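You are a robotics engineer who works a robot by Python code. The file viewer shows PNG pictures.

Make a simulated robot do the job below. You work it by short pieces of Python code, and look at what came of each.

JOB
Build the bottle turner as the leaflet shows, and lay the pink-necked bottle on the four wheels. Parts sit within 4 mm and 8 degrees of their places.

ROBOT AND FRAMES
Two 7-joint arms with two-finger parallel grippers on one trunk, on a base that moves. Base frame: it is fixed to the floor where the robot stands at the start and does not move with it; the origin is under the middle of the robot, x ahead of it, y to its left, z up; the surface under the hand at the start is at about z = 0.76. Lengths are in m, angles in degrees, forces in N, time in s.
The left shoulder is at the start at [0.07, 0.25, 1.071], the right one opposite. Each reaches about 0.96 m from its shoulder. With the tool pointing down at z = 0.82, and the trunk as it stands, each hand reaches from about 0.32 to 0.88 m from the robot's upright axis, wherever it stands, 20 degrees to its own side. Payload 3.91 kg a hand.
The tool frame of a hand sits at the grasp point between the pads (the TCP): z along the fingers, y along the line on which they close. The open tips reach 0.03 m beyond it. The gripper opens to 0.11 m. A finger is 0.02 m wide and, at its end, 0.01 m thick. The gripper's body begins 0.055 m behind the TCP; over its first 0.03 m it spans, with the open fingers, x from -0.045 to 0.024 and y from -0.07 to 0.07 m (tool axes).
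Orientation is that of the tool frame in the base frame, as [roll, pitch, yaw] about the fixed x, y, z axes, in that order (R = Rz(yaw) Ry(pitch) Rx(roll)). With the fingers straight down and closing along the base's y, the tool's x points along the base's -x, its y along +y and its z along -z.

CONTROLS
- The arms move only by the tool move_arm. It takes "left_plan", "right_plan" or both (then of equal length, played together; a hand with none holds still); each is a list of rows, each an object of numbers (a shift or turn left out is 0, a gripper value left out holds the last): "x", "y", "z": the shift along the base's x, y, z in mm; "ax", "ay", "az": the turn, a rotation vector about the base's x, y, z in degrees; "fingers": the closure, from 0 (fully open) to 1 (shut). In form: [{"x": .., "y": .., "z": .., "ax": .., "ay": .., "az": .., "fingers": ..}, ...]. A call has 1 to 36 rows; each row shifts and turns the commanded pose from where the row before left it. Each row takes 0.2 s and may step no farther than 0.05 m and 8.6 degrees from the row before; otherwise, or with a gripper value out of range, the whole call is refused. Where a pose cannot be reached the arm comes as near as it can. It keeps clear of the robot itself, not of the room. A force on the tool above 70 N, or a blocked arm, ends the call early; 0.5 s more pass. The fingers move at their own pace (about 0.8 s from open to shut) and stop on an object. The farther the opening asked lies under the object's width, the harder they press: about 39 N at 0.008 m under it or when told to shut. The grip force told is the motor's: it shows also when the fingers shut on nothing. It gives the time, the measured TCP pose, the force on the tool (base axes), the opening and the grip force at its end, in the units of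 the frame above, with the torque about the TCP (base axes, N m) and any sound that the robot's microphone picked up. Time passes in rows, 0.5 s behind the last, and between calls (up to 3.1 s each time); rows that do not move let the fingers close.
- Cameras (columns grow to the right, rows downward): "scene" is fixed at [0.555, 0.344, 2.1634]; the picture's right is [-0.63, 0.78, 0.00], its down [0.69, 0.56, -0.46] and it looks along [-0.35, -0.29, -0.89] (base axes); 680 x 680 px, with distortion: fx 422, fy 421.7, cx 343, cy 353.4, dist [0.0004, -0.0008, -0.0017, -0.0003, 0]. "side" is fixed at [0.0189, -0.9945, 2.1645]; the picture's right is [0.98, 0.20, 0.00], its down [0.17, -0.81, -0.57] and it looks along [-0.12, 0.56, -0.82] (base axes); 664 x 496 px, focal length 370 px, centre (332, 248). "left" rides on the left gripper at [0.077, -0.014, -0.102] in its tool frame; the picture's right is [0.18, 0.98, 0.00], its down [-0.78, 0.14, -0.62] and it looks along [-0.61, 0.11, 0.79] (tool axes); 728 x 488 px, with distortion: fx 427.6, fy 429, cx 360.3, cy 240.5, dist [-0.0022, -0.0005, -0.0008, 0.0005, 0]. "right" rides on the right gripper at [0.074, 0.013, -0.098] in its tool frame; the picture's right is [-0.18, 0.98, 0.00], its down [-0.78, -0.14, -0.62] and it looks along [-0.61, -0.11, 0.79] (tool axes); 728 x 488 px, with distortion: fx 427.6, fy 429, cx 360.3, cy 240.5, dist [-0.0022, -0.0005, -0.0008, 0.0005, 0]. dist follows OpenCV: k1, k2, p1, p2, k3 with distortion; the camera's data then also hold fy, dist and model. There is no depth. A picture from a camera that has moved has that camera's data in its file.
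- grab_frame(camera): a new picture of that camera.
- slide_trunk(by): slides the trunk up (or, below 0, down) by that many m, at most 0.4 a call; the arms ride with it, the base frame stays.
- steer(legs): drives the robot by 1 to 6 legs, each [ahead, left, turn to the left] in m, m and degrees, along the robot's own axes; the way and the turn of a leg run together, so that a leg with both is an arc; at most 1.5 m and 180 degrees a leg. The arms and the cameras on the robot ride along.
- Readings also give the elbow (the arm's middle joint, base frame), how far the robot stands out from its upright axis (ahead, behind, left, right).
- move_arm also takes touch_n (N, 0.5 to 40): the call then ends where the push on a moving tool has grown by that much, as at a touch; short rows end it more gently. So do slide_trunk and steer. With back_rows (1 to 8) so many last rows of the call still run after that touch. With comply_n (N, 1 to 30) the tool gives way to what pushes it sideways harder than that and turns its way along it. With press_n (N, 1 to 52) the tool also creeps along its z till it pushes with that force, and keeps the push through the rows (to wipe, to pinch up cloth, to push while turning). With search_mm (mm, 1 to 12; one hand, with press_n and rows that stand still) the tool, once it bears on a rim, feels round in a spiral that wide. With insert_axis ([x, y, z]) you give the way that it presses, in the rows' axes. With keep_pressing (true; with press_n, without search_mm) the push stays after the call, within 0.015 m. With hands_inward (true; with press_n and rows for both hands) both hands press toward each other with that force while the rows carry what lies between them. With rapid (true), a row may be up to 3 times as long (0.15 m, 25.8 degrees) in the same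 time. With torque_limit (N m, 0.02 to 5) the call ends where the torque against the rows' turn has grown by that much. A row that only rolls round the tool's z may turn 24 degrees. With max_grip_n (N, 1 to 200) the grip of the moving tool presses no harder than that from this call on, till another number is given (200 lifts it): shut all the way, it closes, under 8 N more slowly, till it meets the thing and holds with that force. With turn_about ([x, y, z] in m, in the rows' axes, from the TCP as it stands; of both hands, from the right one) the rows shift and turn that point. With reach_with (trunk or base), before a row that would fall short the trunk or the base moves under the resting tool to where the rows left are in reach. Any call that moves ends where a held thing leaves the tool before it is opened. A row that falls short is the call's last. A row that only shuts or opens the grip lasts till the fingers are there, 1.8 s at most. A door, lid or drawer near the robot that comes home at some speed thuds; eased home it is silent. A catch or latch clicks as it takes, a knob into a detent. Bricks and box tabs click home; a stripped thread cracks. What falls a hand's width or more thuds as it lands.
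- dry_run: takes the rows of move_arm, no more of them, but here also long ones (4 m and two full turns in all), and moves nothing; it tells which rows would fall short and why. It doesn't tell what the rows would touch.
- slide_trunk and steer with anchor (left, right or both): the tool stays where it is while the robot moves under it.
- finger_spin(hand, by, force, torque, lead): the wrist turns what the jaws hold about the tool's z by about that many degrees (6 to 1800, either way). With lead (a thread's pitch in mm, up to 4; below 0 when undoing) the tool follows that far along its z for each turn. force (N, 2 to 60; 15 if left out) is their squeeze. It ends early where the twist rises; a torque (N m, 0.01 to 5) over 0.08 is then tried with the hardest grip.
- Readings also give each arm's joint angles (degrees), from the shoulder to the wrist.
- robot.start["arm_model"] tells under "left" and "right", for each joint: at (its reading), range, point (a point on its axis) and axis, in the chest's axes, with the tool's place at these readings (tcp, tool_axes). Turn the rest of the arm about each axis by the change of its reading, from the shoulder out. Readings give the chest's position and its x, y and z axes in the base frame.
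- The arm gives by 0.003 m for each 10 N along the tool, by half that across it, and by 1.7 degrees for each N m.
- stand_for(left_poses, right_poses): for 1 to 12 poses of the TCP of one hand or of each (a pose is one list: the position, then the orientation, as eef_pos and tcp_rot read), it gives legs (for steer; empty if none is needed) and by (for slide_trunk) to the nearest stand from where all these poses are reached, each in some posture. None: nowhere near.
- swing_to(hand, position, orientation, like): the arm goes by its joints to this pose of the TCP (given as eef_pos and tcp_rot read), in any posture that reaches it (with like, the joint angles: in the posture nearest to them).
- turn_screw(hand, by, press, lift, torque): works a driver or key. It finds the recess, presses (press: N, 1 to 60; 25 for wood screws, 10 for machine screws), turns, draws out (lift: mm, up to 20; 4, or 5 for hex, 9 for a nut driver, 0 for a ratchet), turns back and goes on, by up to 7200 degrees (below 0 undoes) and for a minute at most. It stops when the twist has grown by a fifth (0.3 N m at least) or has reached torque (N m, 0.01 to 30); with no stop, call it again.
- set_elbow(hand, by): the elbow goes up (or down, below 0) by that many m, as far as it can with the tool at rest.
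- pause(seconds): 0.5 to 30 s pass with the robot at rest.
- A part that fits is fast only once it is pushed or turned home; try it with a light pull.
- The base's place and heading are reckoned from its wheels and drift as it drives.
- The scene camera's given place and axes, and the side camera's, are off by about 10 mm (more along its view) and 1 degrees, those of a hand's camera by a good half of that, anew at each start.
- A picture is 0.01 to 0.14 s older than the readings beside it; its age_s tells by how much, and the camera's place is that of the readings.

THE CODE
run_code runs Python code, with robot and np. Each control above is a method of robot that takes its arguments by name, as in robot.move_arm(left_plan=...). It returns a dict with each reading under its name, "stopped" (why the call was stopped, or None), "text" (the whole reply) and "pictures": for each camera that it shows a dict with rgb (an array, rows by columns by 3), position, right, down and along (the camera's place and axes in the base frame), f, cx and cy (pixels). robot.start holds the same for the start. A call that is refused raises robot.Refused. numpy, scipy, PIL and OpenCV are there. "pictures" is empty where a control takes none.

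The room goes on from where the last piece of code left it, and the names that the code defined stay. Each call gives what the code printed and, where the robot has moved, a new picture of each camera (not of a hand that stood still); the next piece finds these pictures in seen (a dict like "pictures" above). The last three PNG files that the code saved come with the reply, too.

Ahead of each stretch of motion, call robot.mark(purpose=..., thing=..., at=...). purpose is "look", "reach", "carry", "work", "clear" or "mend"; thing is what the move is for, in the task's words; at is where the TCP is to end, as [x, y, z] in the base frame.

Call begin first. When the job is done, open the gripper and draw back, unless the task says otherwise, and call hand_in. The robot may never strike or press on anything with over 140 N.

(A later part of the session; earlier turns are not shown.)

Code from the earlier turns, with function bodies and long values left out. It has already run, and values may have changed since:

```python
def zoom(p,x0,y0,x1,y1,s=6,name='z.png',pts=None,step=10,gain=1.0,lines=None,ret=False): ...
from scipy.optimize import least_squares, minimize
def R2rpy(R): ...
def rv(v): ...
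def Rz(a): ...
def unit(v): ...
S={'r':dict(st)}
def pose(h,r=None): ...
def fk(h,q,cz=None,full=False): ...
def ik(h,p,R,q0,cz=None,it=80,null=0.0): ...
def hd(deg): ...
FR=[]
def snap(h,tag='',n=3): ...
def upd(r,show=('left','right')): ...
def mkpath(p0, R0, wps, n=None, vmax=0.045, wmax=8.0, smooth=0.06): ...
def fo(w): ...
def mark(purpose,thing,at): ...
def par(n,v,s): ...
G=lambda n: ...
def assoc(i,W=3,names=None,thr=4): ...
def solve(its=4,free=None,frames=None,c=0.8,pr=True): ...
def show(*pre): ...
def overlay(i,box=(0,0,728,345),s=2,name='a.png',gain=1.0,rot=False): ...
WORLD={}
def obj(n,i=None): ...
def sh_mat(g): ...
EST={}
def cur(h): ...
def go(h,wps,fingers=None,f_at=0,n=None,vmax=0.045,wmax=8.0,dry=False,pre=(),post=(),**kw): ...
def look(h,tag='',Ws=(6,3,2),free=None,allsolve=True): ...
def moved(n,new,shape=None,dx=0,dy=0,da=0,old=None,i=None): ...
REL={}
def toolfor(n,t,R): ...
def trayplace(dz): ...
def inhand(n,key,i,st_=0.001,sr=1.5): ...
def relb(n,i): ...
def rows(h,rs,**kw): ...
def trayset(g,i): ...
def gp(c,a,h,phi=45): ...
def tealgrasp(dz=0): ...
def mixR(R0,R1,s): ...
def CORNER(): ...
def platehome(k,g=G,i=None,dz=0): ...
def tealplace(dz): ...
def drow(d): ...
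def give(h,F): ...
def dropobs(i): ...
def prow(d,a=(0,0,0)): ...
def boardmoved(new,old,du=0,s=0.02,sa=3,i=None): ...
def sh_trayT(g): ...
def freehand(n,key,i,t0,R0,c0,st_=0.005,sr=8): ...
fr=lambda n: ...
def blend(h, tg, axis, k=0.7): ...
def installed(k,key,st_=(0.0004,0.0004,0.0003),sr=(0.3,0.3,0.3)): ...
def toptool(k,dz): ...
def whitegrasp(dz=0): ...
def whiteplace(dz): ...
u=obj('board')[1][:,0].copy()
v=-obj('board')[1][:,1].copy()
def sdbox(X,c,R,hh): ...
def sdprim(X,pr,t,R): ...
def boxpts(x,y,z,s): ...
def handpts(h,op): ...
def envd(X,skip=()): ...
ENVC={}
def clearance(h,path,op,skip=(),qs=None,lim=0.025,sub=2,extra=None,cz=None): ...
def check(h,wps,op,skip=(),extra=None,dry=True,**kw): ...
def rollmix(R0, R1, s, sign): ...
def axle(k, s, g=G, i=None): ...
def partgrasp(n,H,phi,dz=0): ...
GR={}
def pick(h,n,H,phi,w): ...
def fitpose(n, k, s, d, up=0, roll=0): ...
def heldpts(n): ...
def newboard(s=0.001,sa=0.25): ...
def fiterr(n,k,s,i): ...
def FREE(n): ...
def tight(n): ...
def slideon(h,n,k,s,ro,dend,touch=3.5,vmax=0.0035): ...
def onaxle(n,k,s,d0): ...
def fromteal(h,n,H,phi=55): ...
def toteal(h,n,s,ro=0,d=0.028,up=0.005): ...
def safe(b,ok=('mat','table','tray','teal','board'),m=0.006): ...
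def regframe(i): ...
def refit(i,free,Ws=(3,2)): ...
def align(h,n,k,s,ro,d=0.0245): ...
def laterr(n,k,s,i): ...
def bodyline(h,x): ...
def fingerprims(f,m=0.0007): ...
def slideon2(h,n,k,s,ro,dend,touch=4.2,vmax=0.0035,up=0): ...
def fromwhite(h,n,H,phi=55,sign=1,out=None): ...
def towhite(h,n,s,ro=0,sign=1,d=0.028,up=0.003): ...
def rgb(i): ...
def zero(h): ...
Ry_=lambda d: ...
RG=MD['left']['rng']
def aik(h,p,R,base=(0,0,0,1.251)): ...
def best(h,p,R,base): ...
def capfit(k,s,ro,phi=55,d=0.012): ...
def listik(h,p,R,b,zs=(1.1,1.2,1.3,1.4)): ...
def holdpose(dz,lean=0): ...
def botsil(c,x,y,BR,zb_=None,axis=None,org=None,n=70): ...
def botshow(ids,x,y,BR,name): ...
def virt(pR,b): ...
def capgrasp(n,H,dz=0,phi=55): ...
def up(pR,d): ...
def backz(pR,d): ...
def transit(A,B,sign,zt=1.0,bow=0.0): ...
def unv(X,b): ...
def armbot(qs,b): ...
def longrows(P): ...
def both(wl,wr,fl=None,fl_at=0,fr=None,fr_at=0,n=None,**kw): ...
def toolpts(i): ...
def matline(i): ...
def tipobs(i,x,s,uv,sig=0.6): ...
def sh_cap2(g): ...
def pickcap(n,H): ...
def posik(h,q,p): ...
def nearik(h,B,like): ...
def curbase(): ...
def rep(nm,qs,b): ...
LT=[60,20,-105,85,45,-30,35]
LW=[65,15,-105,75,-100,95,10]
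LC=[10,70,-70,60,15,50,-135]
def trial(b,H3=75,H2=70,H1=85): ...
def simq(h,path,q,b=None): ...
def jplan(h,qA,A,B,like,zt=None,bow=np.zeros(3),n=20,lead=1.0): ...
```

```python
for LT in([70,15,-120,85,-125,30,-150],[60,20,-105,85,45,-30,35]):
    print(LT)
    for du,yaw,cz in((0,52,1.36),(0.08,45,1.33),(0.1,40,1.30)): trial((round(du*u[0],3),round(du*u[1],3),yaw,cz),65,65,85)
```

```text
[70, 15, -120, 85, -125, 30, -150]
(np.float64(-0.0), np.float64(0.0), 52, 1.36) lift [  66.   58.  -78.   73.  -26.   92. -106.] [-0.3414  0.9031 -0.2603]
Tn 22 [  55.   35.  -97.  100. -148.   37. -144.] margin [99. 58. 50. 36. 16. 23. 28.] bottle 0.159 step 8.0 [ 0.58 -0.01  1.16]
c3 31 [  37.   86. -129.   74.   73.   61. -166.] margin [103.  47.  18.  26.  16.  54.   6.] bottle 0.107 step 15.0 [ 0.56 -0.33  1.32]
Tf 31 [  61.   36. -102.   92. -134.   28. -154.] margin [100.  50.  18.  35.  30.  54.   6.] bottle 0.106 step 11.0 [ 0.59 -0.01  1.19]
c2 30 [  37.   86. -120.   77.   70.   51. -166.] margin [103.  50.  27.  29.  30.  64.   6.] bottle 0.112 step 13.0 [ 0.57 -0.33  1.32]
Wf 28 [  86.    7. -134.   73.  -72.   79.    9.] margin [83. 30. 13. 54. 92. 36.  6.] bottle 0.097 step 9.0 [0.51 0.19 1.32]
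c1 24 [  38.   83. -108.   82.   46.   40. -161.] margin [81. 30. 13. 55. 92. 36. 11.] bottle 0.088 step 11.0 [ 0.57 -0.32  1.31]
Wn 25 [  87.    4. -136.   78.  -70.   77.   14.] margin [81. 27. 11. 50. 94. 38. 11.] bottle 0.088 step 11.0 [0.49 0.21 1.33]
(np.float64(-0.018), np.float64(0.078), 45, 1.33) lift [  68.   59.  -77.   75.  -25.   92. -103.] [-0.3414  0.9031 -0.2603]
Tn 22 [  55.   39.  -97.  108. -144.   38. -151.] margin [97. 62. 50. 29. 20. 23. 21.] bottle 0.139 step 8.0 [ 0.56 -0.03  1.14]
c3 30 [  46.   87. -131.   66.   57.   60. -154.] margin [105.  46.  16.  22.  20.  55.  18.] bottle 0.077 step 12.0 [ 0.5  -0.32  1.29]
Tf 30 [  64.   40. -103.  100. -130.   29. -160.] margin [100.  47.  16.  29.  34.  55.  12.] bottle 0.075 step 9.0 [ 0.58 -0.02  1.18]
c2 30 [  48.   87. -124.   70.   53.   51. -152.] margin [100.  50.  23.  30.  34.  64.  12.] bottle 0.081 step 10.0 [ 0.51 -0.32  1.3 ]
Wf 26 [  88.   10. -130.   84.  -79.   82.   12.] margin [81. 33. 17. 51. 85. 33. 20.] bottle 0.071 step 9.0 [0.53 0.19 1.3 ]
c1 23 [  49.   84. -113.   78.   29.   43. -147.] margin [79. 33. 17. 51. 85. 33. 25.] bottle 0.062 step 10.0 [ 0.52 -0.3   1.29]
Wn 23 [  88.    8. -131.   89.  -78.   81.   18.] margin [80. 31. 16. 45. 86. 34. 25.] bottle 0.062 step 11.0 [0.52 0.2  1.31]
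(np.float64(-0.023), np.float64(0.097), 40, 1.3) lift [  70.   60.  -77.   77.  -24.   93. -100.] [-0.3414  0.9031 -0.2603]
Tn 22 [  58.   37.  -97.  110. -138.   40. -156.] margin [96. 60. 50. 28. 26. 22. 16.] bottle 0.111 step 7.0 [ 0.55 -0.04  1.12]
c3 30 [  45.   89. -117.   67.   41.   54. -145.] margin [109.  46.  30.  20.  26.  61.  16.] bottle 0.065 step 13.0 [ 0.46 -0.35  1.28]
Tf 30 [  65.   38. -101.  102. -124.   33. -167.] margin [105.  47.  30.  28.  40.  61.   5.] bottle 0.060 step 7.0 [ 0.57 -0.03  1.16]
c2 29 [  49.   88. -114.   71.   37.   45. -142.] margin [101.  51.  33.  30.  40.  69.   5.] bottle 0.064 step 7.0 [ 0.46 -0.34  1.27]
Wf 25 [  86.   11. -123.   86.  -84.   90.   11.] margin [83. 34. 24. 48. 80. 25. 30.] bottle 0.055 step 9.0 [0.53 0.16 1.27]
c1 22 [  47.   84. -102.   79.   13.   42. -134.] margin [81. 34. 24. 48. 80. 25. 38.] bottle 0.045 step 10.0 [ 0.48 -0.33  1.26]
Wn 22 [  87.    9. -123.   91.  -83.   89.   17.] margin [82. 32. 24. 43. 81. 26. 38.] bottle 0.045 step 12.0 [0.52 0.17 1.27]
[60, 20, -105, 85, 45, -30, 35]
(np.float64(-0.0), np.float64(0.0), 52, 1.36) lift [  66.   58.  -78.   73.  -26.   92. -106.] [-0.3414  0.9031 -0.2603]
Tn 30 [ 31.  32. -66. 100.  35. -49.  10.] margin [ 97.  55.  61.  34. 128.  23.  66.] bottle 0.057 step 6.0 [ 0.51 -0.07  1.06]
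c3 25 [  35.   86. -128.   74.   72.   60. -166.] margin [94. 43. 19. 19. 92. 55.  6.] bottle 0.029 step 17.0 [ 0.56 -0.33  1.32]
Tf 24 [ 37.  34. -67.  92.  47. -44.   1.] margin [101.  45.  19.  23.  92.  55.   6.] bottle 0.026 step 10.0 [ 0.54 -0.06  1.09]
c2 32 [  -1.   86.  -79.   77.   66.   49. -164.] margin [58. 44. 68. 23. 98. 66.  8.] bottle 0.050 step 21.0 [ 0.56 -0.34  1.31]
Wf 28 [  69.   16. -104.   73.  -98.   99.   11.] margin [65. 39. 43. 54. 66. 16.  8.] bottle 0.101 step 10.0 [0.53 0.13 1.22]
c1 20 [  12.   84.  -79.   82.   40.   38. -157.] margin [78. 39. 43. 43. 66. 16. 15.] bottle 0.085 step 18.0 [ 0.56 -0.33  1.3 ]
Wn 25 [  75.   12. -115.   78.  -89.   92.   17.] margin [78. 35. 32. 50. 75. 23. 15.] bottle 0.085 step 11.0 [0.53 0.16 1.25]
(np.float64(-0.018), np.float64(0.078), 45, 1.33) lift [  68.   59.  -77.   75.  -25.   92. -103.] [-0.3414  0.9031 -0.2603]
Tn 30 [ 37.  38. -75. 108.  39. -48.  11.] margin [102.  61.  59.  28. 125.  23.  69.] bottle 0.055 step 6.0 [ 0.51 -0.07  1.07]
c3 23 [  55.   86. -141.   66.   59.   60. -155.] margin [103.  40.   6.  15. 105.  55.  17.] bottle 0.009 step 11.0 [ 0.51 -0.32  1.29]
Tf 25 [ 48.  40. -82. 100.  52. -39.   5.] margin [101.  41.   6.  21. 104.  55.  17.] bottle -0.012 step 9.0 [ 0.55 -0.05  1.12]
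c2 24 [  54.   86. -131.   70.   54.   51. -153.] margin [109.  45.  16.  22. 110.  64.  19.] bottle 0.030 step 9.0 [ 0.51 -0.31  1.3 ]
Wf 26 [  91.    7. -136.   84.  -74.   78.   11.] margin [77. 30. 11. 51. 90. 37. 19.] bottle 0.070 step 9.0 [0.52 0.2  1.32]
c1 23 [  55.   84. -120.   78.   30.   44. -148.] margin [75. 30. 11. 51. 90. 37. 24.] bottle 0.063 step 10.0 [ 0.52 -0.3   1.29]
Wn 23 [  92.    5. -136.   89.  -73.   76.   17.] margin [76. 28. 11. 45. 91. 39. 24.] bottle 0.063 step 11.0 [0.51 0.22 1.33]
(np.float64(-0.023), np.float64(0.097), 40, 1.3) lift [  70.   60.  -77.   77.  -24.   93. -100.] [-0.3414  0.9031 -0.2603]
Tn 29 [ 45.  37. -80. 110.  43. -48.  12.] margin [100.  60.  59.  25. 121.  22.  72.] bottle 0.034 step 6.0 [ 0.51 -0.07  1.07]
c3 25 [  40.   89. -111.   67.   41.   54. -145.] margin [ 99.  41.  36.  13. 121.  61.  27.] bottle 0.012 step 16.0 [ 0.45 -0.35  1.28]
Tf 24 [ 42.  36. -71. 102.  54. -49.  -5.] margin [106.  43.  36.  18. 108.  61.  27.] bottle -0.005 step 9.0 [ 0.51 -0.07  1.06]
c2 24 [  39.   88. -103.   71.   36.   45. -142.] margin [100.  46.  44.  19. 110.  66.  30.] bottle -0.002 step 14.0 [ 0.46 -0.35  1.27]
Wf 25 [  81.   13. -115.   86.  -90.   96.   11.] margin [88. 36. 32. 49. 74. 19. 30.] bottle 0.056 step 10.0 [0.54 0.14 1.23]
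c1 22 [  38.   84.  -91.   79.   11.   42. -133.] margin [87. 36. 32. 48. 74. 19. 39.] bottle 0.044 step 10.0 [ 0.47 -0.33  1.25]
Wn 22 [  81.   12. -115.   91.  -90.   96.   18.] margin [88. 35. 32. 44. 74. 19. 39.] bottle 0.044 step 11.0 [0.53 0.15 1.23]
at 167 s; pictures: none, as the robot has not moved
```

```python
LT=[70,15,-120,85,-125,30,-150]
g=cur('right'); q=np.array(S['r']['right_joint angles'],float); q[:4]=[76,67,-83,94]; q[4:]=[-75,85,-126]
pl=np.array([0.525,-0.325,1.035]); q,Rl=posik('right',q,pl); print(np.round(q),R2rpy(Rl),Rl[:,2])
wr=[(g[0]-0.02*hd(112)+[0,0,0.035],g[1],2),(np.array([0.535,-0.345,0.92]),mixR(g[1],Rl,0.4)),(pl,Rl)]
b_=check('right',wr,0.015,skip=('c4',),extra=heldpts('c4'))
qs=simq('right',mkpath(*g,wr),np.array(S['r']['right_joint angles'],float)); P=fk('right',qs[-1],None,True)[2]
H_=handpts('right',0.015); parts={k:(X@Rl.T+pl,m) for k,(X,m) in H_.items()}; parts['fore']=(np.linspace(P[3],P[5],12),0.055); parts['upper']=(np.linspace(P[1],P[3],12),0.065)
res={}
for yaw in range(0,50,2):
    for k,(X,m) in parts.items():
        for e,d in envd(unv(X,(0,0,yaw,1.361)),('c4',)).items(): res[k,e]=min(res.get((k,e),9),d.min()-m)
print(sorted((round(d,3),k) for k,d in res.items() if d<0.2))
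ql=np.array(S['r']['left_joint angles'],float)
for yaw in range(0,50,4):
    ql,e=ik('left',*virt(cur('left'),(0,0,yaw,1.361)),ql)
print(np.round(ql),e,unv(fk('left',ql,None,True)[2][3],(0,0,48,1.361)))
```

```text
[  78.   65.  -81.  104.  -75.   85. -126.] [164.1441 -13.5332 166.0536] [-0.1526  0.3194 -0.9353]
11 rows, max step [27.9  7.9] every row is in reach
0 [ 0.525 -0.307  0.8  ] [  54.   52.  -87.   71.  -45.   73. -115.] 0.0001 [ 0.28 -0.55  1.1 ]
4 [ 0.534 -0.335  0.876] [  62.   58.  -86.   79.  -51.   78. -116.] 0.0 [ 0.27 -0.58  1.14]
8 [ 0.53  -0.335  0.978] [  74.   63.  -85.   95.  -67.   82. -122.] 0.0 [ 0.26 -0.6   1.2 ]
11 [ 0.525 -0.325  1.035] [  80.   65.  -83.  104.  -74.   84. -126.] 0.0 [ 0.25 -0.6   1.22]
clearance: part/mat 0@0.0, finger/mat 2@0.0, part/table 5@0.0, finger/table 7@0.0, finger/_bottle 11@0.0, part/_bottle 17@0.0
[(np.float64(0.044), ('upper', 'shelf')), (np.float64(0.051), ('fore', 'shelf')), (np.float64(0.054), ('finger', '_bottle')), (np.float64(0.064), ('wrist', 'shelf')), (np.float64(0.102), ('fore', 'wall')), (np.float64(0.109), ('wrist', 'wall')), (np.float64(0.116), ('body', 'wall')), (np.float64(0.123), ('camera', 'shelf')), (np.float64(0.125), ('body', '_bottle')), (np.float64(0.135), ('stalk', 'shelf')), (np.float64(0.146), ('body', 'shelf')), (np.float64(0.16), ('wrist', '_bottle')), (np.float64(0.182), ('finger', 'wall')), (np.float64(0.184), ('stalk', 'wall')), (np.float64(0.187), ('camera', '_bottle')), (np.float64(0.19), ('upper', '_bottle')), (np.float64(0.193), ('stalk', '_bottle'))]
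[ 54.  16. -70.  75.  56. -88. -71.] 1.1864987252644334e-05 [0.0042 0.5196 1.1412]
at 167 s; pictures: scene, side
```

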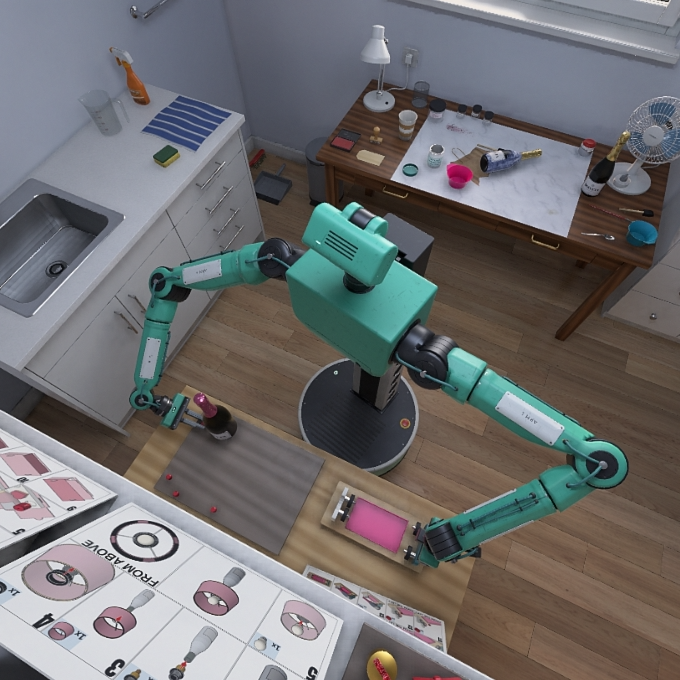

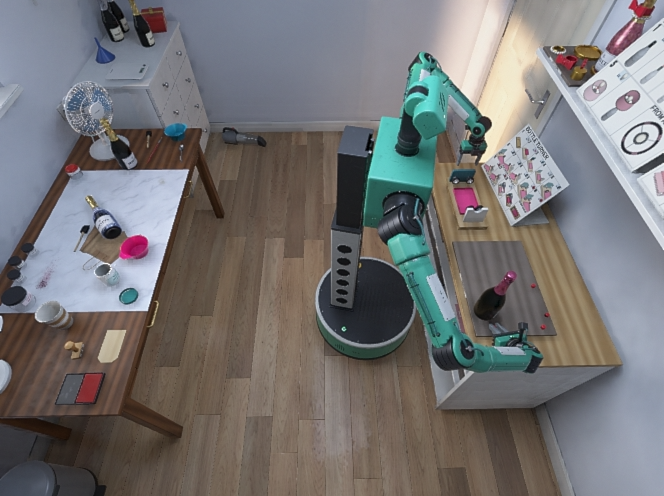

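```python
sc=snap('scene'); sd=snap('side')
zoom(sc,0,380,520,680,s=2.6,name='a.png',step=20); zoom(sd,480,20,664,300,s=4,name='b.png',step=20)
print(ENVC)
for z in(1.3,1.4,1.5): print(z,envd(np.array([[*(0.66*v)[:2],z],[*(0.8*v)[:2],z]]))['shelf'])
```

```text
{'w1': ((array([0.4101, 0.2542, 0.8431]), array([[ 0.9724, -0.0049, -0.2331],
       [ 0.2332,  0.0202,  0.9722],
       [-0.    , -0.9998,  0.0208]])), [('C', 0, 0, np.float64(0.019869237423707796), np.float64(0.019869237423707796), 0, np.float64(0.010849765127852783), 0, 'tbs')]), 'w2': ((array([0.3439, 0.4697, 0.817 ]), array([[-0.9723, -0.0102,  0.2334],
       [-0.2336,  0.0424, -0.9714],
       [ 0.    , -0.999 , -0.0436]])), [('C', 0, 0, np.float64(0.019869237423707796), np.float64(0.019869237423707796), 0, np.float64(0.010849765127852783), 0, 'tbs')]), 'w3': ((array([0.4518, 0.2643, 0.8431]), array([[ 0.9724, -0.0049, -0.2331],
       [ 0.2332,  0.0202,  0.9722],
       [-0.    , -0.9998,  0.0208]])), [('C', 0, 0, np.float64(0.019869237423707796), np.float64(0.019869237423707796), 0, np.float64(0.010849765127852783), 0, 'tbs')]), 'w4': ((array([0.4137, 0.4864, 0.817 ]), array([[-0.9723, -0.0102,  0.2334],
       [-0.2336,  0.0424, -0.9714],
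       [ 0.    , -0.999 , -0.0436]])), [('C', 0, 0, np.float64(0.019869237423707796), np.float64(0.019869237423707796), 0, np.float64(0.010849765127852783), 0, 'tbs')]), 'c1': ((array([ 0.6899, -0.0607,  0.7725]), array([[1., 0., 0.],
       [0., 1., 0.],
       [0., 0., 1.]])), [('C', 0, 0, np.float64(0.007898042055914756), np.float64(0.007898042055914756), 0, np.float64(0.012190960036871264), 0, 'tbs')]), 'c2': ((array([ 0.7315, -0.1884,  0.7725]), array([[1., 0., 0.],
       [0., 1., 0.],
       [0., 0., 1.]])), [('C', 0, 0, np.float64(0.007898042055914756), np.float64(0.007898042055914756), 0, np.float64(0.012190960036871264), 0, 'tbs')]), 'c3': ((array([ 0.7105, -0.2461,  0.7725]), array([[1., 0., 0.],
       [0., 1., 0.],
       [0., 0., 1.]])), [('C', 0, 0, np.float64(0.007898042055914756), np.float64(0.007898042055914756), 0, np.float64(0.012190960036871264), 0, 'tbs')]), 'mat': ((array([ 0.5574, -0.0765,  0.7725]), array([[ 0.9734, -0.2292,  0.    ],
       [ 0.2292,  0.9734,  0.    ],
       [ 0.    ,  0.    ,  1.    ]])), [('B', 0, 0, np.float64(0.15859005521513356), np.float64(0.22867378858400245), np.float64(-0.00647219494194983), 0, 0.002, 'T')]), 'teal': ((array([0.3722, 0.5054, 0.7862]), array([[-0.0102,  0.9723,  0.2334],
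       [ 0.0424,  0.2336, -0.9714],
       [-0.999 , -0.    , -0.0436]])), [('B', np.float64(-0.03982979954600491), 0, np.float64(0.03982979954600491), np.float64(0.05777093801346608), 0, np.float64(0.01150447801609112), 0.007, 'tb'), ('B', np.float64(0.008737277694605038), 0, np.float64(0.008737277694605038), np.float64(0.02987418114645766), 0, np.float64(0.01150447801609112), 0.003, 'tb'), ('C', np.float64(-0.03233485283095992), np.float64(-0.03589402749766277), np.float64(0.00800896491997259), np.float64(0.00800896491997259), np.float64(0.01150447801609112), np.float64(0.02579307298768486), 0, 'ts'), ('C', np.float64(-0.03233485283095992), np.float64(-0.03589402749766277), np.float64(0.003938818813705691), np.float64(0.003938818813705691), np.float64(0.02579307298768486), np.float64(0.045954499428884465), 0, 'ts'), ('C', np.float64(-0.03233485283095992), np.float64(0.03589402749766277), np.float64(0.00800896491997259), np.float64(0.00800896491997259), np.float64(0.01150447801609112), np.float64(0.02579307298768486), 0, 'ts'), ('C', np.float64(-0.03233485283095992), np.float64(0.03589402749766277), np.float64(0.003938818813705691), np.float64(0.003938818813705691), np.float64(0.02579307298768486), np.float64(0.045954499428884465), 0, 'ts')]), 'white': ((array([0.4369, 0.2348, 0.7859]), array([[-0.0046, -0.9724, -0.2331],
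       [ 0.0203, -0.2331,  0.9722],
       [-0.9998, -0.0002,  0.0208]])), [('B', np.float64(-0.042432269262298275), 0, np.float64(0.042432269262298275), np.float64(0.04791786719978025), 0, np.float64(0.01150447801609112), 0.004, 'tbn'), ('B', np.float64(0.008737277694605038), 0, np.float64(0.008737277694605038), np.float64(0.02987418114645766), 0, np.float64(0.01150447801609112), 0.003, 'tb'), ('C', np.float64(-0.05692926208167613), np.float64(-0.021458836700891302), np.float64(0.00800896491997259), np.float64(0.00800896491997259), np.float64(0.01150447801609112), np.float64(0.025710404711065574), 0, 'ts'), ('C', np.float64(-0.05692926208167613), np.float64(-0.021458836700891302), np.float64(0.003938818813705691), np.float64(0.003938818813705691), np.float64(0.025710404711065574), np.float64(0.04587183115226518), 0, 'ts'), ('C', np.float64(-0.05692926208167613), np.float64(0.021458836700891302), np.float64(0.00800896491997259), np.float64(0.00800896491997259), np.float64(0.01150447801609112), np.float64(0.025710404711065574), 0, 'ts'), ('C', np.float64(-0.05692926208167613), np.float64(0.021458836700891302), np.float64(0.003938818813705691), np.float64(0.003938818813705691), np.float64(0.025710404711065574), np.float64(0.04587183115226518), 0, 'ts')]), 'board': ((array([0.405 , 0.3681, 0.7861]), array([[-0.2327, -0.9725,  0.    ],
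       [ 0.9725, -0.2327,  0.    ],
       [ 0.    ,  0.    ,  1.    ]])), [('B', 0, 0, np.float64(0.16462307268867044), np.float64(0.06987252022286886), np.float64(-0.020111220231152187), 0, 0.008, 't')]), '_bottle': ((array([ 0.487 , -0.224 ,  0.7725]), array([[1., 0., 0.],
       [0., 1., 0.],
       [0., 0., 1.]])), [('C', 0, 0, 0.05, 0.05, 0, 0.15, 0, ''), ('C', 0, 0, 0.038, 0.038, 0.15, 0.19, 0, ''), ('C', 0, 0, 0.024, 0.024, 0.19, 0.31, 0, '')]), 'tray': ((array([0.4066, 0.3631, 0.7825]), array([[-0.2299, -0.9732,  0.0003],
       [ 0.9732, -0.2299,  0.0003],
       [-0.0003,  0.0004,  1.    ]])), [('B', 0, 0, np.float64(0.08498544457732002), np.float64(0.049906502063789986), 0, np.float64(0.014452989217928038), 0.009, 'T')])}
1.3 [0.1345 0.1345]
1.4 [0.0345 0.0345]
1.5 [-0.0655 -0.0655]
at 167 s; pictures: a.png, b.png
```

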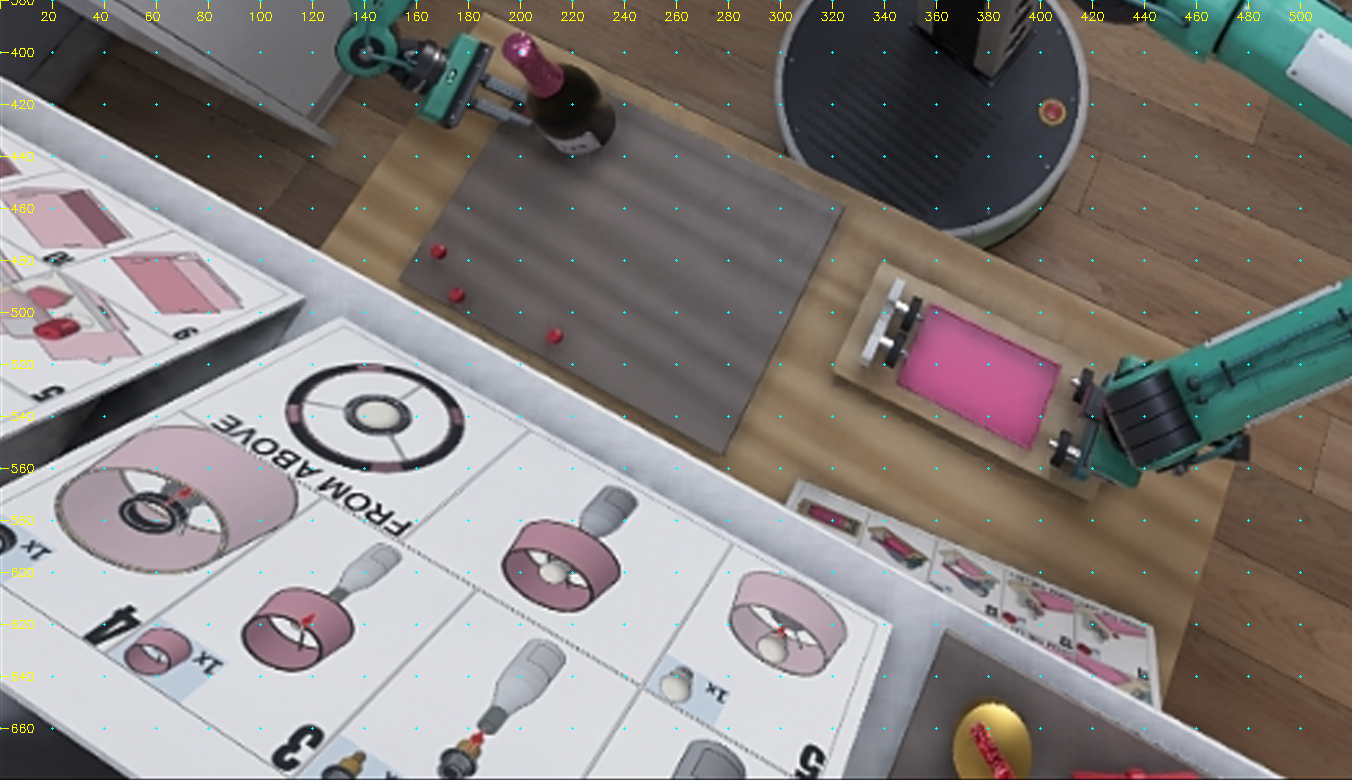

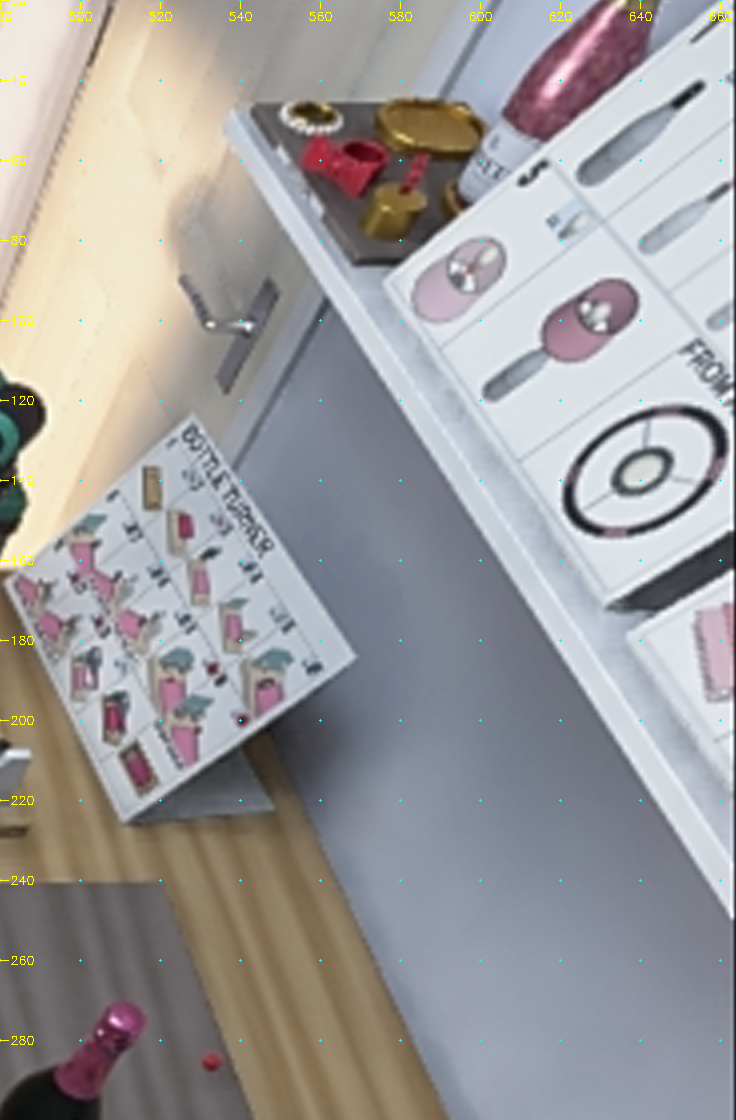

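```python
def rayd(c,uv): return unit(np.array(c['along'])+np.array(c['right'])*(uv[0]-c['cx'])/c['f']+np.array(c['down'])*(uv[1]-c['cy'])/c['f'])
o1=np.array(sc['position']); n1=np.cross(rayd(sc,(0,409.6)),rayd(sc,(497,679)))
o2=np.array(sd['position'])
for uv in((536,53),(600,153),(663,249)):
    d=rayd(sd,uv); X=o2+d*((o1-o2)@n1)/(d@n1); print(X,X@v)
```

```text
[0.52   0.6325 1.3869] 0.6499067639278054
[0.6581 0.0623 1.3798] 0.655101109899314
[ 0.7439 -0.2926  1.3792] 0.6581670954428838
at 167 s; pictures: none, as the robot has not moved
```

```python
def fp(c,X):
    Xc=(np.atleast_2d(X)-c['position'])@np.array([c['right'],c['down'],c['along']]).T; x=Xc[:,0]/Xc[:,2]; y=Xc[:,1]/Xc[:,2]; r2=x*x+y*y
    k1,k2,p1,p2,k3=c.get('dist',[0]*5); rad=1+k1*r2+k2*r2*r2
    return np.c_[c['f']*(x*rad+2*p1*x*y+p2*(r2+2*x*x))+c['cx'],c.get('fy',c['f'])*(y*rad+p1*(r2+2*y*y)+2*p2*x*y)+c['cy']]
tm,Rm=obj('mat'); KP={'m%d%d'%(a_,b_):tm+Rm@[a_*G('mhx'),b_*G('mhy'),0] for a_ in(-1,1) for b_ in(-1,1)}
for n in('c1','c2','c3'): KP[n]=obj(n)[0]+[0,0,0.007]
KP['elR']=np.array(S['r']['right_elbow']); KP['elL']=np.array(S['r']['left_elbow']); KP['wrR']=pose('right')[0]-0.19*pose('right')[1][:,2]
for nm,c,box,s in(('a.png',sc,(100,240,660,600),2.6),('b.png',sd,(400,40,620,400),4)):
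    P=fp(c,np.array(list(KP.values()))); print({k:np.round(p,1).tolist() for k,p in zip(KP,P)}); zoom(c,*box,s=s,name=nm,pts=P,step=20)
```

```text
{'m-1-1': [208.6, 406.6], 'm-11': [326.3, 463.8], 'm1-1': [152.5, 491.9], 'm11': [278.3, 561.1], 'c1': [213.2, 514.7], 'c2': [175.3, 498.6], 'c3': [168.2, 481.4], 'elR': [170.9, 285.4], 'elL': [604.3, 466.7], 'wrR': [141.3, 400.0]}
{'m-1-1': [474.1, 332.8], 'm-11': [449.9, 239.1], 'm1-1': [553.7, 330.7], 'm11': [517.6, 237.6], 'c1': [530.1, 282.8], 'c2': [543.7, 311.5], 'c3': [539.9, 323.5], 'elR': [449.2, 348.8], 'elL': [418.2, 65.0], 'wrR': [525.2, 356.2]}
at 167 s; pictures: a.png, b.png
```

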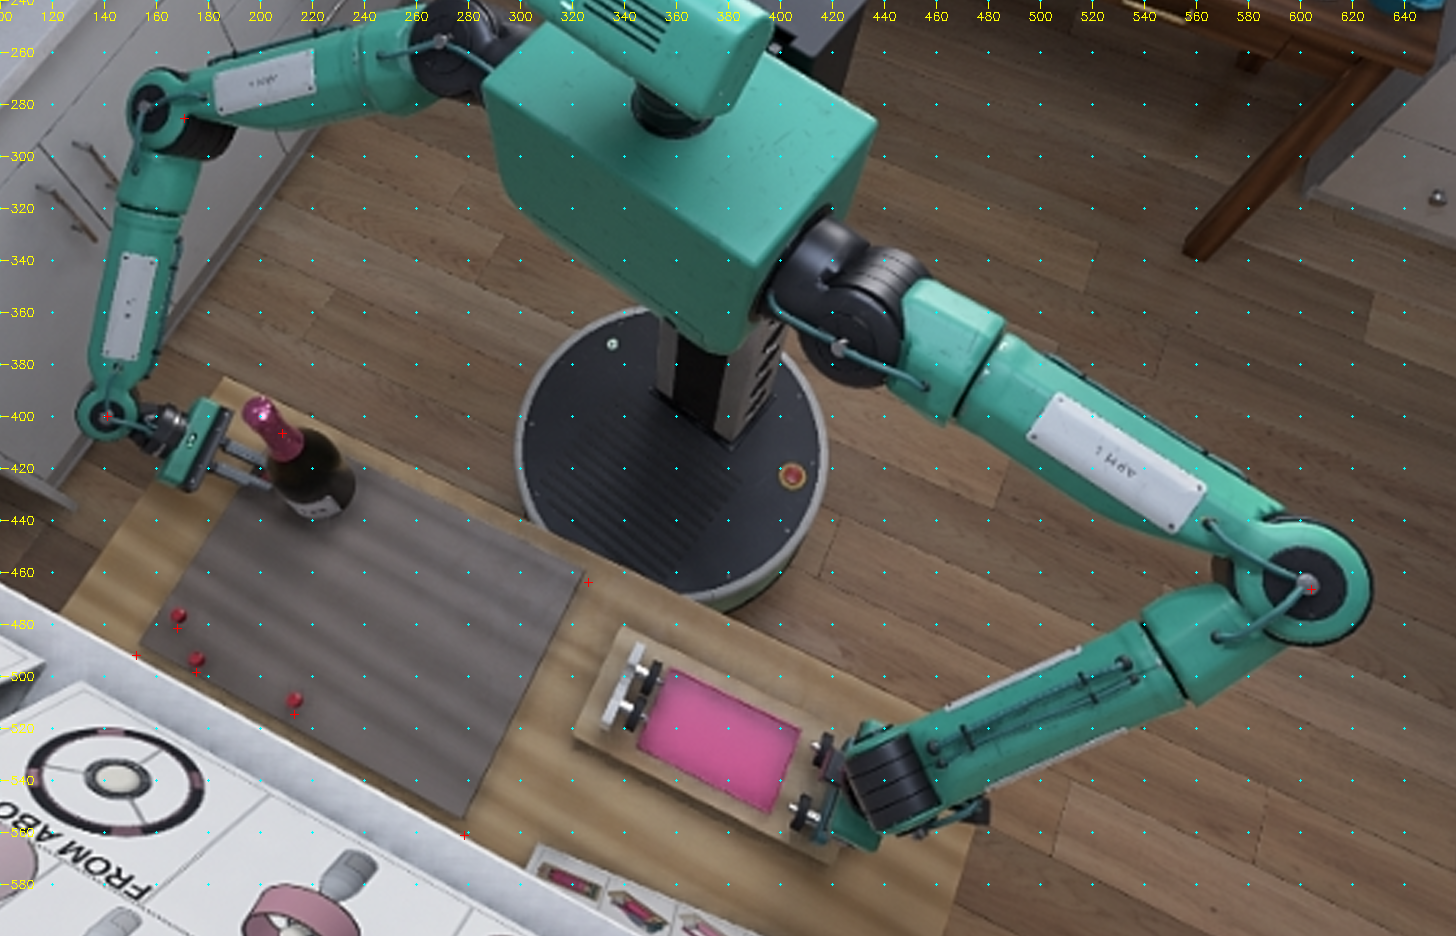

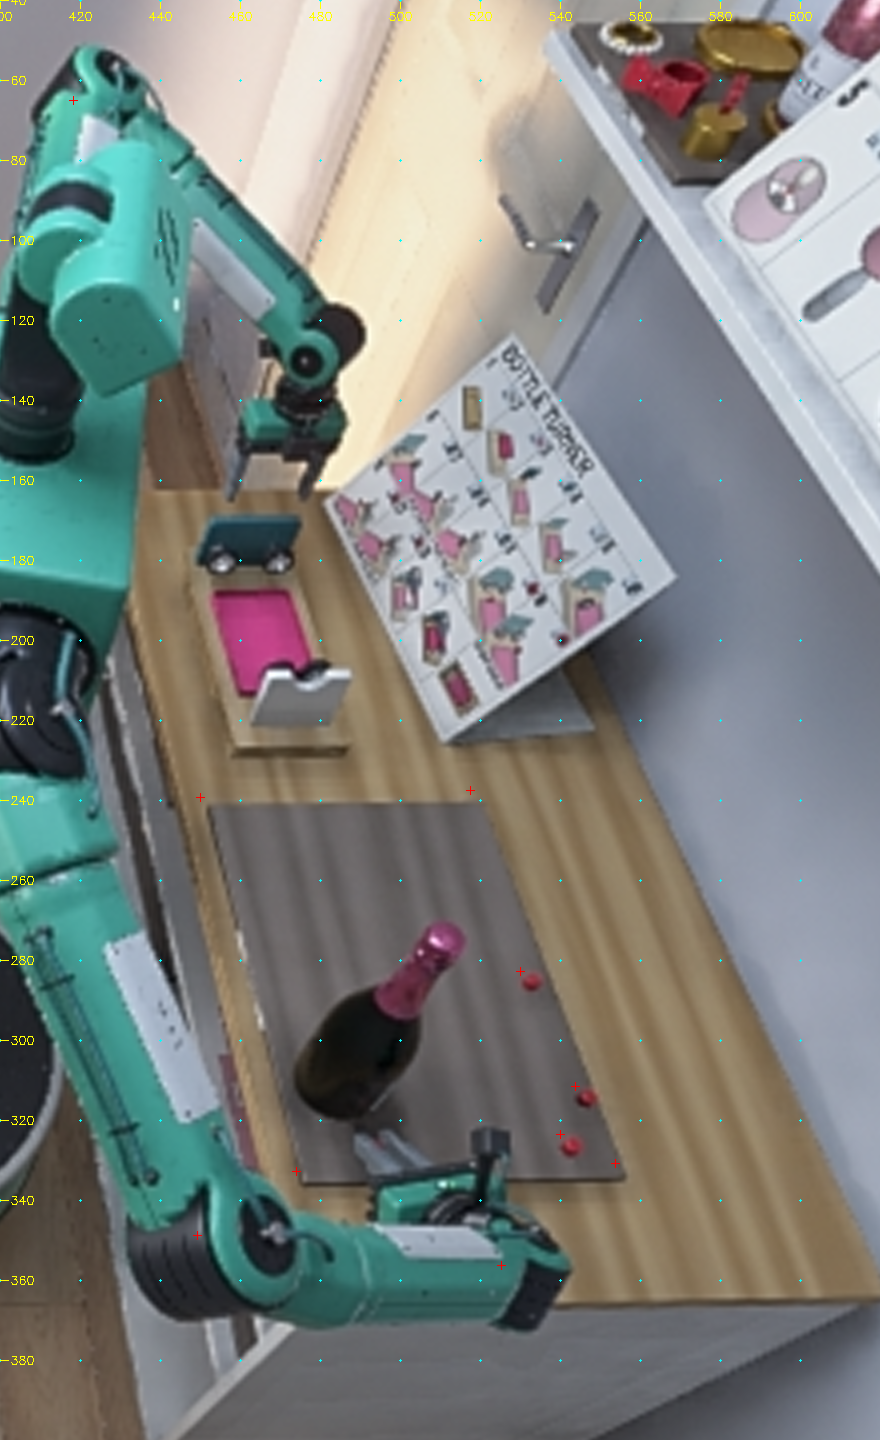

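```python
oc={'m-11':(324.8,459.7),'m1-1':(153.3,486.8),'m11':(278.2,554.7),'c1':(213.4,509),'c2':(175.7,493.4),'c3':(168.8,476.6)}
os_={'m-1-1':(475.7,335.7),'m-11':(452,241.2),'m1-1':(556.2,334.2),'m11':(520.5,240.3),'c1':(532.8,285.3),'c2':(546.5,314.5),'c3':(542.6,326.6)}
def adj(c,x):
    d=dict(c); Q=rv(x[3:]) if np.any(x[3:]) else np.eye(3); d['position']=np.array(c['position'])+x[:3]
    for k in('right','down','along'): d[k]=Q@np.array(c[k])
    return d
def shelfpts(x,us): return np.array([x[12]*v+w_*u+[0,0,x[13]] for w_ in us])
def linres(c,x,pts):
    P=fp(c,shelfpts(x,np.linspace(-0.7,0.7,200))); o=[]
    for p in pts:
        k=np.clip(np.linalg.norm(P-p,axis=1).argmin(),0,198); t=unit(P[k+1]-P[k]); o.append((p-P[k])@[-t[1],t[0]])
    return o
def res(x):
    A,B=adj(sc,x[:6]),adj(sd,x[6:12])
    return np.r_[np.concatenate([(fp(A,KP[k])[0]-p)/0.4 for k,p in oc.items()]+[(fp(B,KP[k])[0]-p)/0.4 for k,p in os_.items()]),x[:12]/np.tile([.012,.012,.012,1,1,1],2),linres(A,x,np.array([(0,409.6),(497,679.)])),linres(B,x,np.array([(536,53),(600,153),(663,249.)]))]
s_=least_squares(res,np.r_[np.full(12,1e-4),0.655,1.38]); print(s_.x,np.round(s_.fun,1),np.sqrt(np.diag(np.linalg.inv(s_.jac.T@s_.jac)))[-2:])
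XC={'scene':s_.x[:6],'side':s_.x[6:12]}; SHV,SHZ=s_.x[12:]
B=adj(sd,XC['side']); d=rayd(B,(619,365)); X=B['position']+d*(0.766-B['position'][2])/d[2]; print('wall v',X@v,X@u)
```

```text
[ 0.0102 -0.0012  0.0159  0.6542 -0.0713 -0.2069  0.0058  0.001  -0.0047  0.2819  0.2344  0.5149  0.6687  1.363 ] [ 0.4 -1.7 -0.3  0.7 -0.5 -0.4  0.3  0.8  0.3  0.4 -0.2  0.2  0.5 -0.3  0.1  0.1  0.6 -0.4 -0.5 -0.5 -0.2  0.6 -0.2  0.2 -0.3  0.3  0.9 -0.1  1.3  0.7 -0.1 -0.2  0.5  0.1 -0.4  0.3  0.2  0.5  1.1
 -0.9 -0.2 -0.5  0.5] [0.0047 0.006 ]
wall v 0.8787092731597109 -0.5520740719941156
at 167 s; pictures: none, as the robot has not moved
```

```python
_envd0=envd if '_envd0' not in globals() else _envd0
def shelfd(X): return np.hypot(np.maximum(0.665-X@v,0),np.maximum(1.357-X[:,2],0))
def envd(X,skip=()):
    d=_envd0(X,skip); d['shelf']=shelfd(X); d['wall']=0.875-X@v; return d
def armshelf(qs,b):
    return min((shelfd(np.linspace(*unv(fk('right',q,None,True)[2],b)[[3,5]],10))-np.linspace(0.075,0.06,10)).min() for q in qs)
def rep(nm,qs,b):
    Q=np.array(qs); print(nm,len(qs),np.round(Q[-1]),'margin',np.round(np.minimum(Q-RG[:,0],RG[:,1]-Q).min(0)),'bottle %.3f shelf %.3f'%(armbot(qs,b),armshelf(qs,b)),'step',np.abs(np.diff(Q,axis=0)).max().round(),np.round(unv(fk('right',Q[-1],None,True)[2][3],b),2))
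def liftplan(b):
    g=cur('right'); pl=np.array([0.44,-0.315,1.14-(b[3]-1.251)]); q,Rl=posik('right',np.array([78,68,-78,108,-78,92,-128.]),pl)
    return [(g[0]-0.02*hd(112)+[0,0,0.035],g[1],2),(np.array([0.51,-0.345,0.93]),mixR(g[1],Rl,0.4)),(pl,Rl)]
def trial(b,H3=80,H2=80,H1=90):
    wr=liftplan(b); lift=wr[-1]; q=simq('right',mkpath(*cur('right'),wr),np.array(S['r']['right_joint angles'],float))[-1]
    print(b,'lift',np.round(q),lift[1][:,2],'sweep shelf %.3f'%min(armshelf([q],(b[0]*s,b[1]*s,b[2]*s,b[3])) for s in np.linspace(0,1,12)))
    A=(unv(lift[0],b),Rz(b[2])@lift[1]); cb=lambda k,s:backz(capfit(k,s,0,d=0.026),0.05); cg=lambda n,H:capgrasp(n,H,0.05)
    for nm,B,L,zt in(('Tn',cb('T',1),LT,1.04),('c3',cg('c3',H3),LC,0.97),('Tf',cb('T',-1),LT,0.97),('c2',cg('c2',H2),LC,0.97),('Wf',cb('W',-1),LW,0.97),('c1',cg('c1',H1),LC,0.97),('Wn',cb('W',1),LW,0.97)):
        w,qs=jplan('right',q,virt(A,b),virt(B,b),L,zt-(b[3]-1.251)); q=qs[-1]; rep(nm,qs,b); A=B
for b in((0,0,47,1.251),(0,0,47,1.30),(0,0,47,1.34)): trial(b)
```

```text
(0, 0, 47, 1.251) lift [  89.   74.  -76.  126.  -78.   91. -128.] [ 0.0366  0.1868 -0.9817] sweep shelf 0.054
Tn 13 [  62.   33.  -93.  108. -136.   47. -150.] margin [81. 56. 54. 14. 28. 24. 22.] bottle 0.088 shelf 0.054 step 6.0 [ 0.59 -0.03  1.09]
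c3 29 [  60.  101. -123.   81.   22.   51. -141.] margin [102.  42.  24.  20.  28.  61.  22.] bottle 0.060 shelf 0.140 step 8.0 [ 0.48 -0.43  1.27]
Tf 28 [  71.   34.  -99.  100. -123.   37. -159.] margin [97. 41. 24. 28. 41. 64. 13.] bottle 0.071 shelf 0.127 step 8.0 [ 0.6  -0.03  1.14]
c2 28 [  61.   98. -118.   83.   20.   44. -137.] margin [96. 46. 29. 29. 41. 69. 13.] bottle 0.075 shelf 0.123 step 7.0 [ 0.5  -0.42  1.26]
Wf 25 [  90.    8. -121.   78.  -76.   93.   10.] margin [79. 31. 26. 45. 88. 22. 35.] bottle 0.074 shelf 0.060 step 9.0 [0.53 0.15 1.25]
c1 22 [  55.   93. -106.   94.   10.   33. -131.] margin [78. 31. 26. 45. 88. 22. 41.] bottle 0.081 shelf 0.051 step 10.0 [ 0.52 -0.4   1.25]
Wn 23 [  91.    6. -121.   83.  -74.   91.   16.] margin [78. 29. 26. 40. 90. 24. 41.] bottle 0.071 shelf 0.058 step 11.0 [0.52 0.15 1.25]
(0, 0, 47, 1.3) lift [  85.   72.  -80.  123.  -77.   91. -128.] [-0.1007  0.1811 -0.9783] sweep shelf 0.034
Tn 13 [  58.   31.  -94.  103. -139.   43. -151.] margin [85. 54. 53. 17. 25. 24. 21.] bottle 0.111 shelf 0.034 step 7.0 [ 0.57 -0.03  1.12]
c3 29 [  41.   92. -115.   74.   37.   55. -151.] margin [106.  49.  32.  27.  25.  60.  21.] bottle 0.090 shelf 0.118 step 8.0 [ 0.52 -0.4   1.29]
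Tf 28 [  64.   33.  -97.   95. -126.   35. -161.] margin [104.  49.  32.  33.  38.  60.  11.] bottle 0.096 shelf 0.113 step 8.0 [ 0.59 -0.03  1.15]
c2 28 [  43.   90. -109.   77.   33.   48. -146.] margin [102.  53.  38.  35.  38.  67.  11.] bottle 0.102 shelf 0.106 step 8.0 [ 0.53 -0.39  1.28]
Wf 25 [  86.    6. -122.   74.  -79.   91.    9.] margin [84. 29. 25. 51. 85. 24. 26.] bottle 0.100 shelf 0.047 step 10.0 [0.52 0.15 1.26]
c1 22 [  42.   87.  -98.   88.   19.   35. -140.] margin [82. 29. 25. 52. 85. 24. 32.] bottle 0.088 shelf 0.035 step 10.0 [ 0.54 -0.37  1.27]
Wn 23 [  87.    4. -125.   79.  -76.   88.   15.] margin [82. 27. 22. 45. 88. 27. 32.] bottle 0.082 shelf 0.040 step 11.0 [0.51 0.16 1.27]
(0, 0, 47, 1.34) lift [  81.   70.  -83.  120.  -77.   91. -128.] [-0.2064  0.1764 -0.9625] sweep shelf 0.020
Tn 14 [  55.   30.  -95.   99. -142.   39. -151.] margin [89. 53. 52. 20. 22. 24. 21.] bottle 0.127 shelf 0.020 step 6.0 [ 0.56 -0.03  1.14]
c3 29 [  30.   86. -109.   68.   42.   58. -154.] margin [96. 53. 38. 30. 22. 57. 18.] bottle 0.100 shelf 0.102 step 8.0 [ 0.53 -0.38  1.3 ]
Tf 28 [  62.   31.  -99.   91. -128.   31. -162.] margin [96. 54. 38. 37. 36. 57. 10.] bottle 0.107 shelf 0.095 step 8.0 [ 0.58 -0.02  1.17]
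c2 28 [  31.   85. -101.   71.   37.   50. -149.] margin [97. 54. 46. 38. 36. 65. 10.] bottle 0.110 shelf 0.096 step 7.0 [ 0.54 -0.37  1.29]
Wf 25 [  82.    4. -124.   70.  -80.   88.    8.] margin [87. 27. 23. 55. 84. 27. 23.] bottle 0.108 shelf 0.034 step 10.0 [0.51 0.16 1.27]
c1 22 [  31.   82.  -90.   82.   21.   37. -144.] margin [85. 27. 23. 55. 84. 27. 28.] bottle 0.088 shelf 0.023 step 11.0 [ 0.54 -0.36  1.28]
Wn 23 [  84.    2. -127.   75.  -77.   85.   14.] margin [85. 25. 20. 50. 87. 30. 28.] bottle 0.088 shelf 0.029 step 11.0 [0.5  0.17 1.28]
at 167 s; pictures: none, as the robot has not moved
```

```python
A_,B_=adj(sc,XC['scene']),adj(sd,XC['side'])
def tri2(cs,uvs):
    M=np.zeros((3,3)); y=np.zeros(3)
    for c,p in zip(cs,uvs): d=rayd(c,p); P=np.eye(3)-np.outer(d,d); M+=P; y+=P@c['position']
    return np.linalg.solve(M,y)
top=tri2((A_,B_),((198.6,397),(511.6,274.5))); print('bottle top',top)
g=cur('right'); pl=np.array([0.425,-0.305,1.145]); q,Rl=posik('right',np.array([88,74,-76,126,-80,88,-129.]),pl)
wr=[(g[0]-0.02*hd(112)+[0,0,0.035],g[1],2),(np.array([0.50,-0.35,0.94]),mixR(g[1],Rl,0.33)),(np.array([0.45,-0.335,1.07]),mixR(g[1],Rl,0.75)),(pl,Rl)]
b_=check('right',wr,0.015,skip=('c4',),extra=heldpts('c4'))
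if top[2]<1.085 and safe(b_,m=0.008) or all(d>0.008 or k==0 for (d,k) in b_.values()) and top[2]<1.085:
    mark('carry','cap',capfit('T',1,0)[0])
    go('right',wr)
```

```text
bottle top [ 0.4836 -0.2265  1.069 ]
15 rows, max step [29.   7.7] every row is in reach
0 [ 0.525 -0.307  0.8  ] [  54.   52.  -87.   71.  -45.   73. -115.] 0.0001 [ 0.28 -0.55  1.1 ]
4 [ 0.52  -0.334  0.874] [  61.   59.  -86.   81.  -51.   76. -115.] 0.0 [ 0.26 -0.58  1.15]
8 [ 0.484 -0.345  0.981] [  72.   70.  -84.  103.  -66.   79. -120.] 0.0 [ 0.22 -0.62  1.21]
12 [ 0.445 -0.329  1.086] [  82.   76.  -78.  123.  -77.   85. -126.] 0.0 [ 0.18 -0.63  1.24]
15 [ 0.425 -0.305  1.145] [  89.   76.  -74.  131.  -80.   88. -129.] 0.0 [ 0.19 -0.63  1.25]
clearance: part/mat 0@0.0, finger/mat 2@0.0, part/table 5@0.0, finger/table 7@0.0, finger/_bottle 11@0.0, part/_bottle 17@0.0
t 170.5 stopped None chest [0.003, 0.0006, 1.2482] {"right joints allow a turn about the tool's z of": [300.0, -40.0]}
  right [0.4269, -0.304, 1.1442] [169.3, 8.3, -175.2] F [-0.5, 0.1, -0.7] T [0.0, 0.06, 0.0] op 0.0149 gf 38.7 q [89.0, 76.1, -73.2, 131.8, -79.4, 88.3, -128.8] el [0.1849, -0.6326, 1.2515]
  off target mm [ 1.9  1.  -0.8] deg [ 0.32 -0.28 -0.1 ]
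at 170 s; pictures: scene, right, side
```

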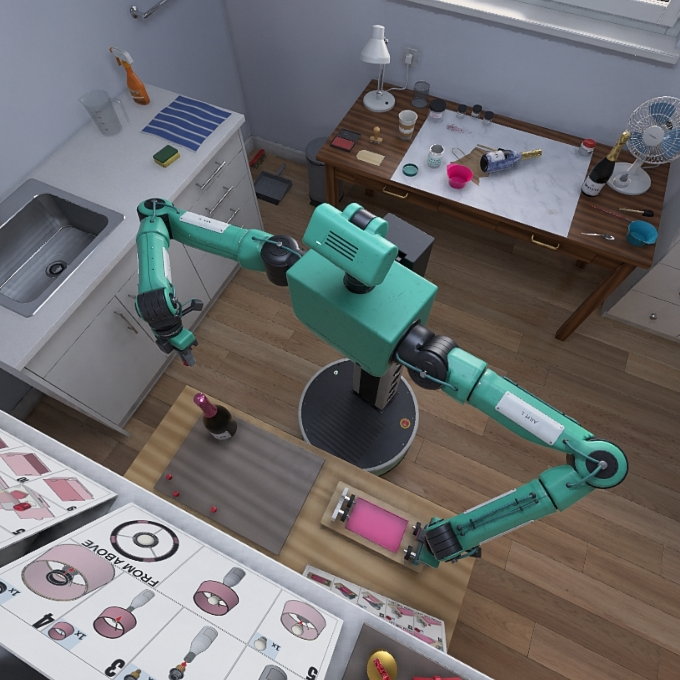

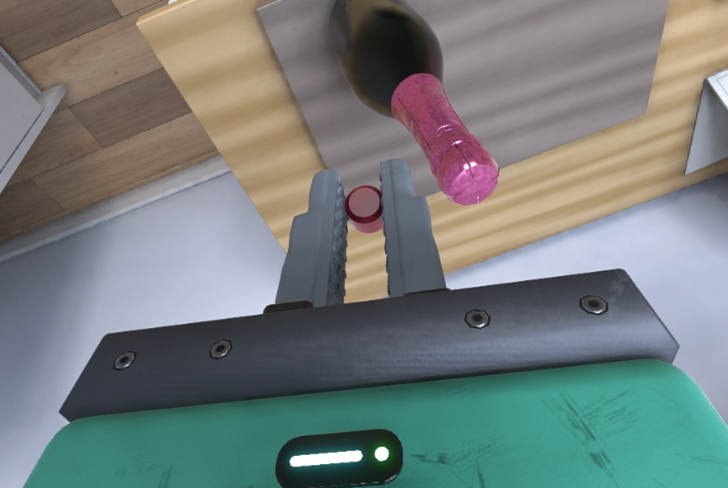

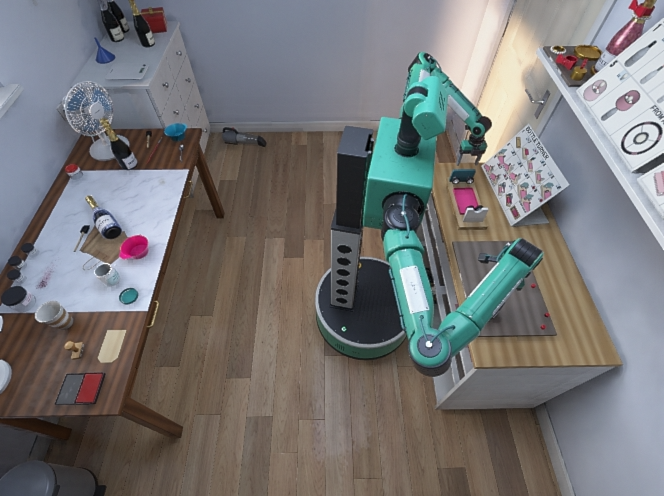

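```python
i=look('right','c4lift',Ws=(5,3,2),free='hc4_',allsolve=False); show('hc4_')
print(S['r']['left_eef_pos'])
q=np.array(S['r']['right_joint angles'],float); sw=min(armshelf([q],(0,0,y,1.251)) for y in range(0,50,3)); print('shelf',sw)
if sw>0.04:
    r=upd(robot.steer(legs=[[0,0,47]],anchor='left')); print(r['robot x, y, heading'],r['chest axes']); EST.clear()
```

```text
frame 62 right c4lift
n 103 median|r| 0.196
tcp est [ 0.4247 -0.3044  1.1446] [ 169.3868    8.0901 -175.023 ]
f62_0=-0.0011(0.0008)  f62_1=-0.0003(0.0006)  f62_2=-0.0002(0.0007)  f62_3=-0.0429(0.0754)  f62_4=0.1835(0.0917)  f62_5=0.1398(0.0883)
hc4_0=0.0001(0.0002)  hc4_1=0.0001(0.0001)  hc4_2=-0.0000(0.0003)  hc4_3=-0.0042(0.1974)  hc4_4=0.0690(0.3248)  hc4_5=-0.0079(0.1952)
[0.3748, 0.5006, 0.9302]
shelf 0.08483555641233426
t 177.5 stopped None chest [0.0049, 0.002, 1.2488] {}
  left [0.371, 0.5024, 0.929] [-179.6, 0.3, 104.1] F [-0.3, 0.3, -0.7] T [-0.01, -0.02, 0.01] op 0.0796 gf 0.1 q [60.6, 19.7, -65.8, 85.7, 61.3, -99.9, -65.7] el [0.0041, 0.5493, 1.069]
  right [0.5129, 0.1066, 1.1448] [169.1, 8.4, -127.7] F [-0.1, 0.5, -0.6] T [0.0, -0.02, -0.02] op 0.0149 gf 39.1 q [88.9, 76.3, -73.2, 132.2, -79.5, 88.1, -128.7] el [0.591, -0.2923, 1.2525]
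[-0.0019, -0.0015, 47.7] [[0.6757, 0.7371, -0.0035], [-0.7371, 0.6758, 0.0013], [0.0033, 0.0017, 1.0]]
at 178 s; pictures: scene, right, left, side
```

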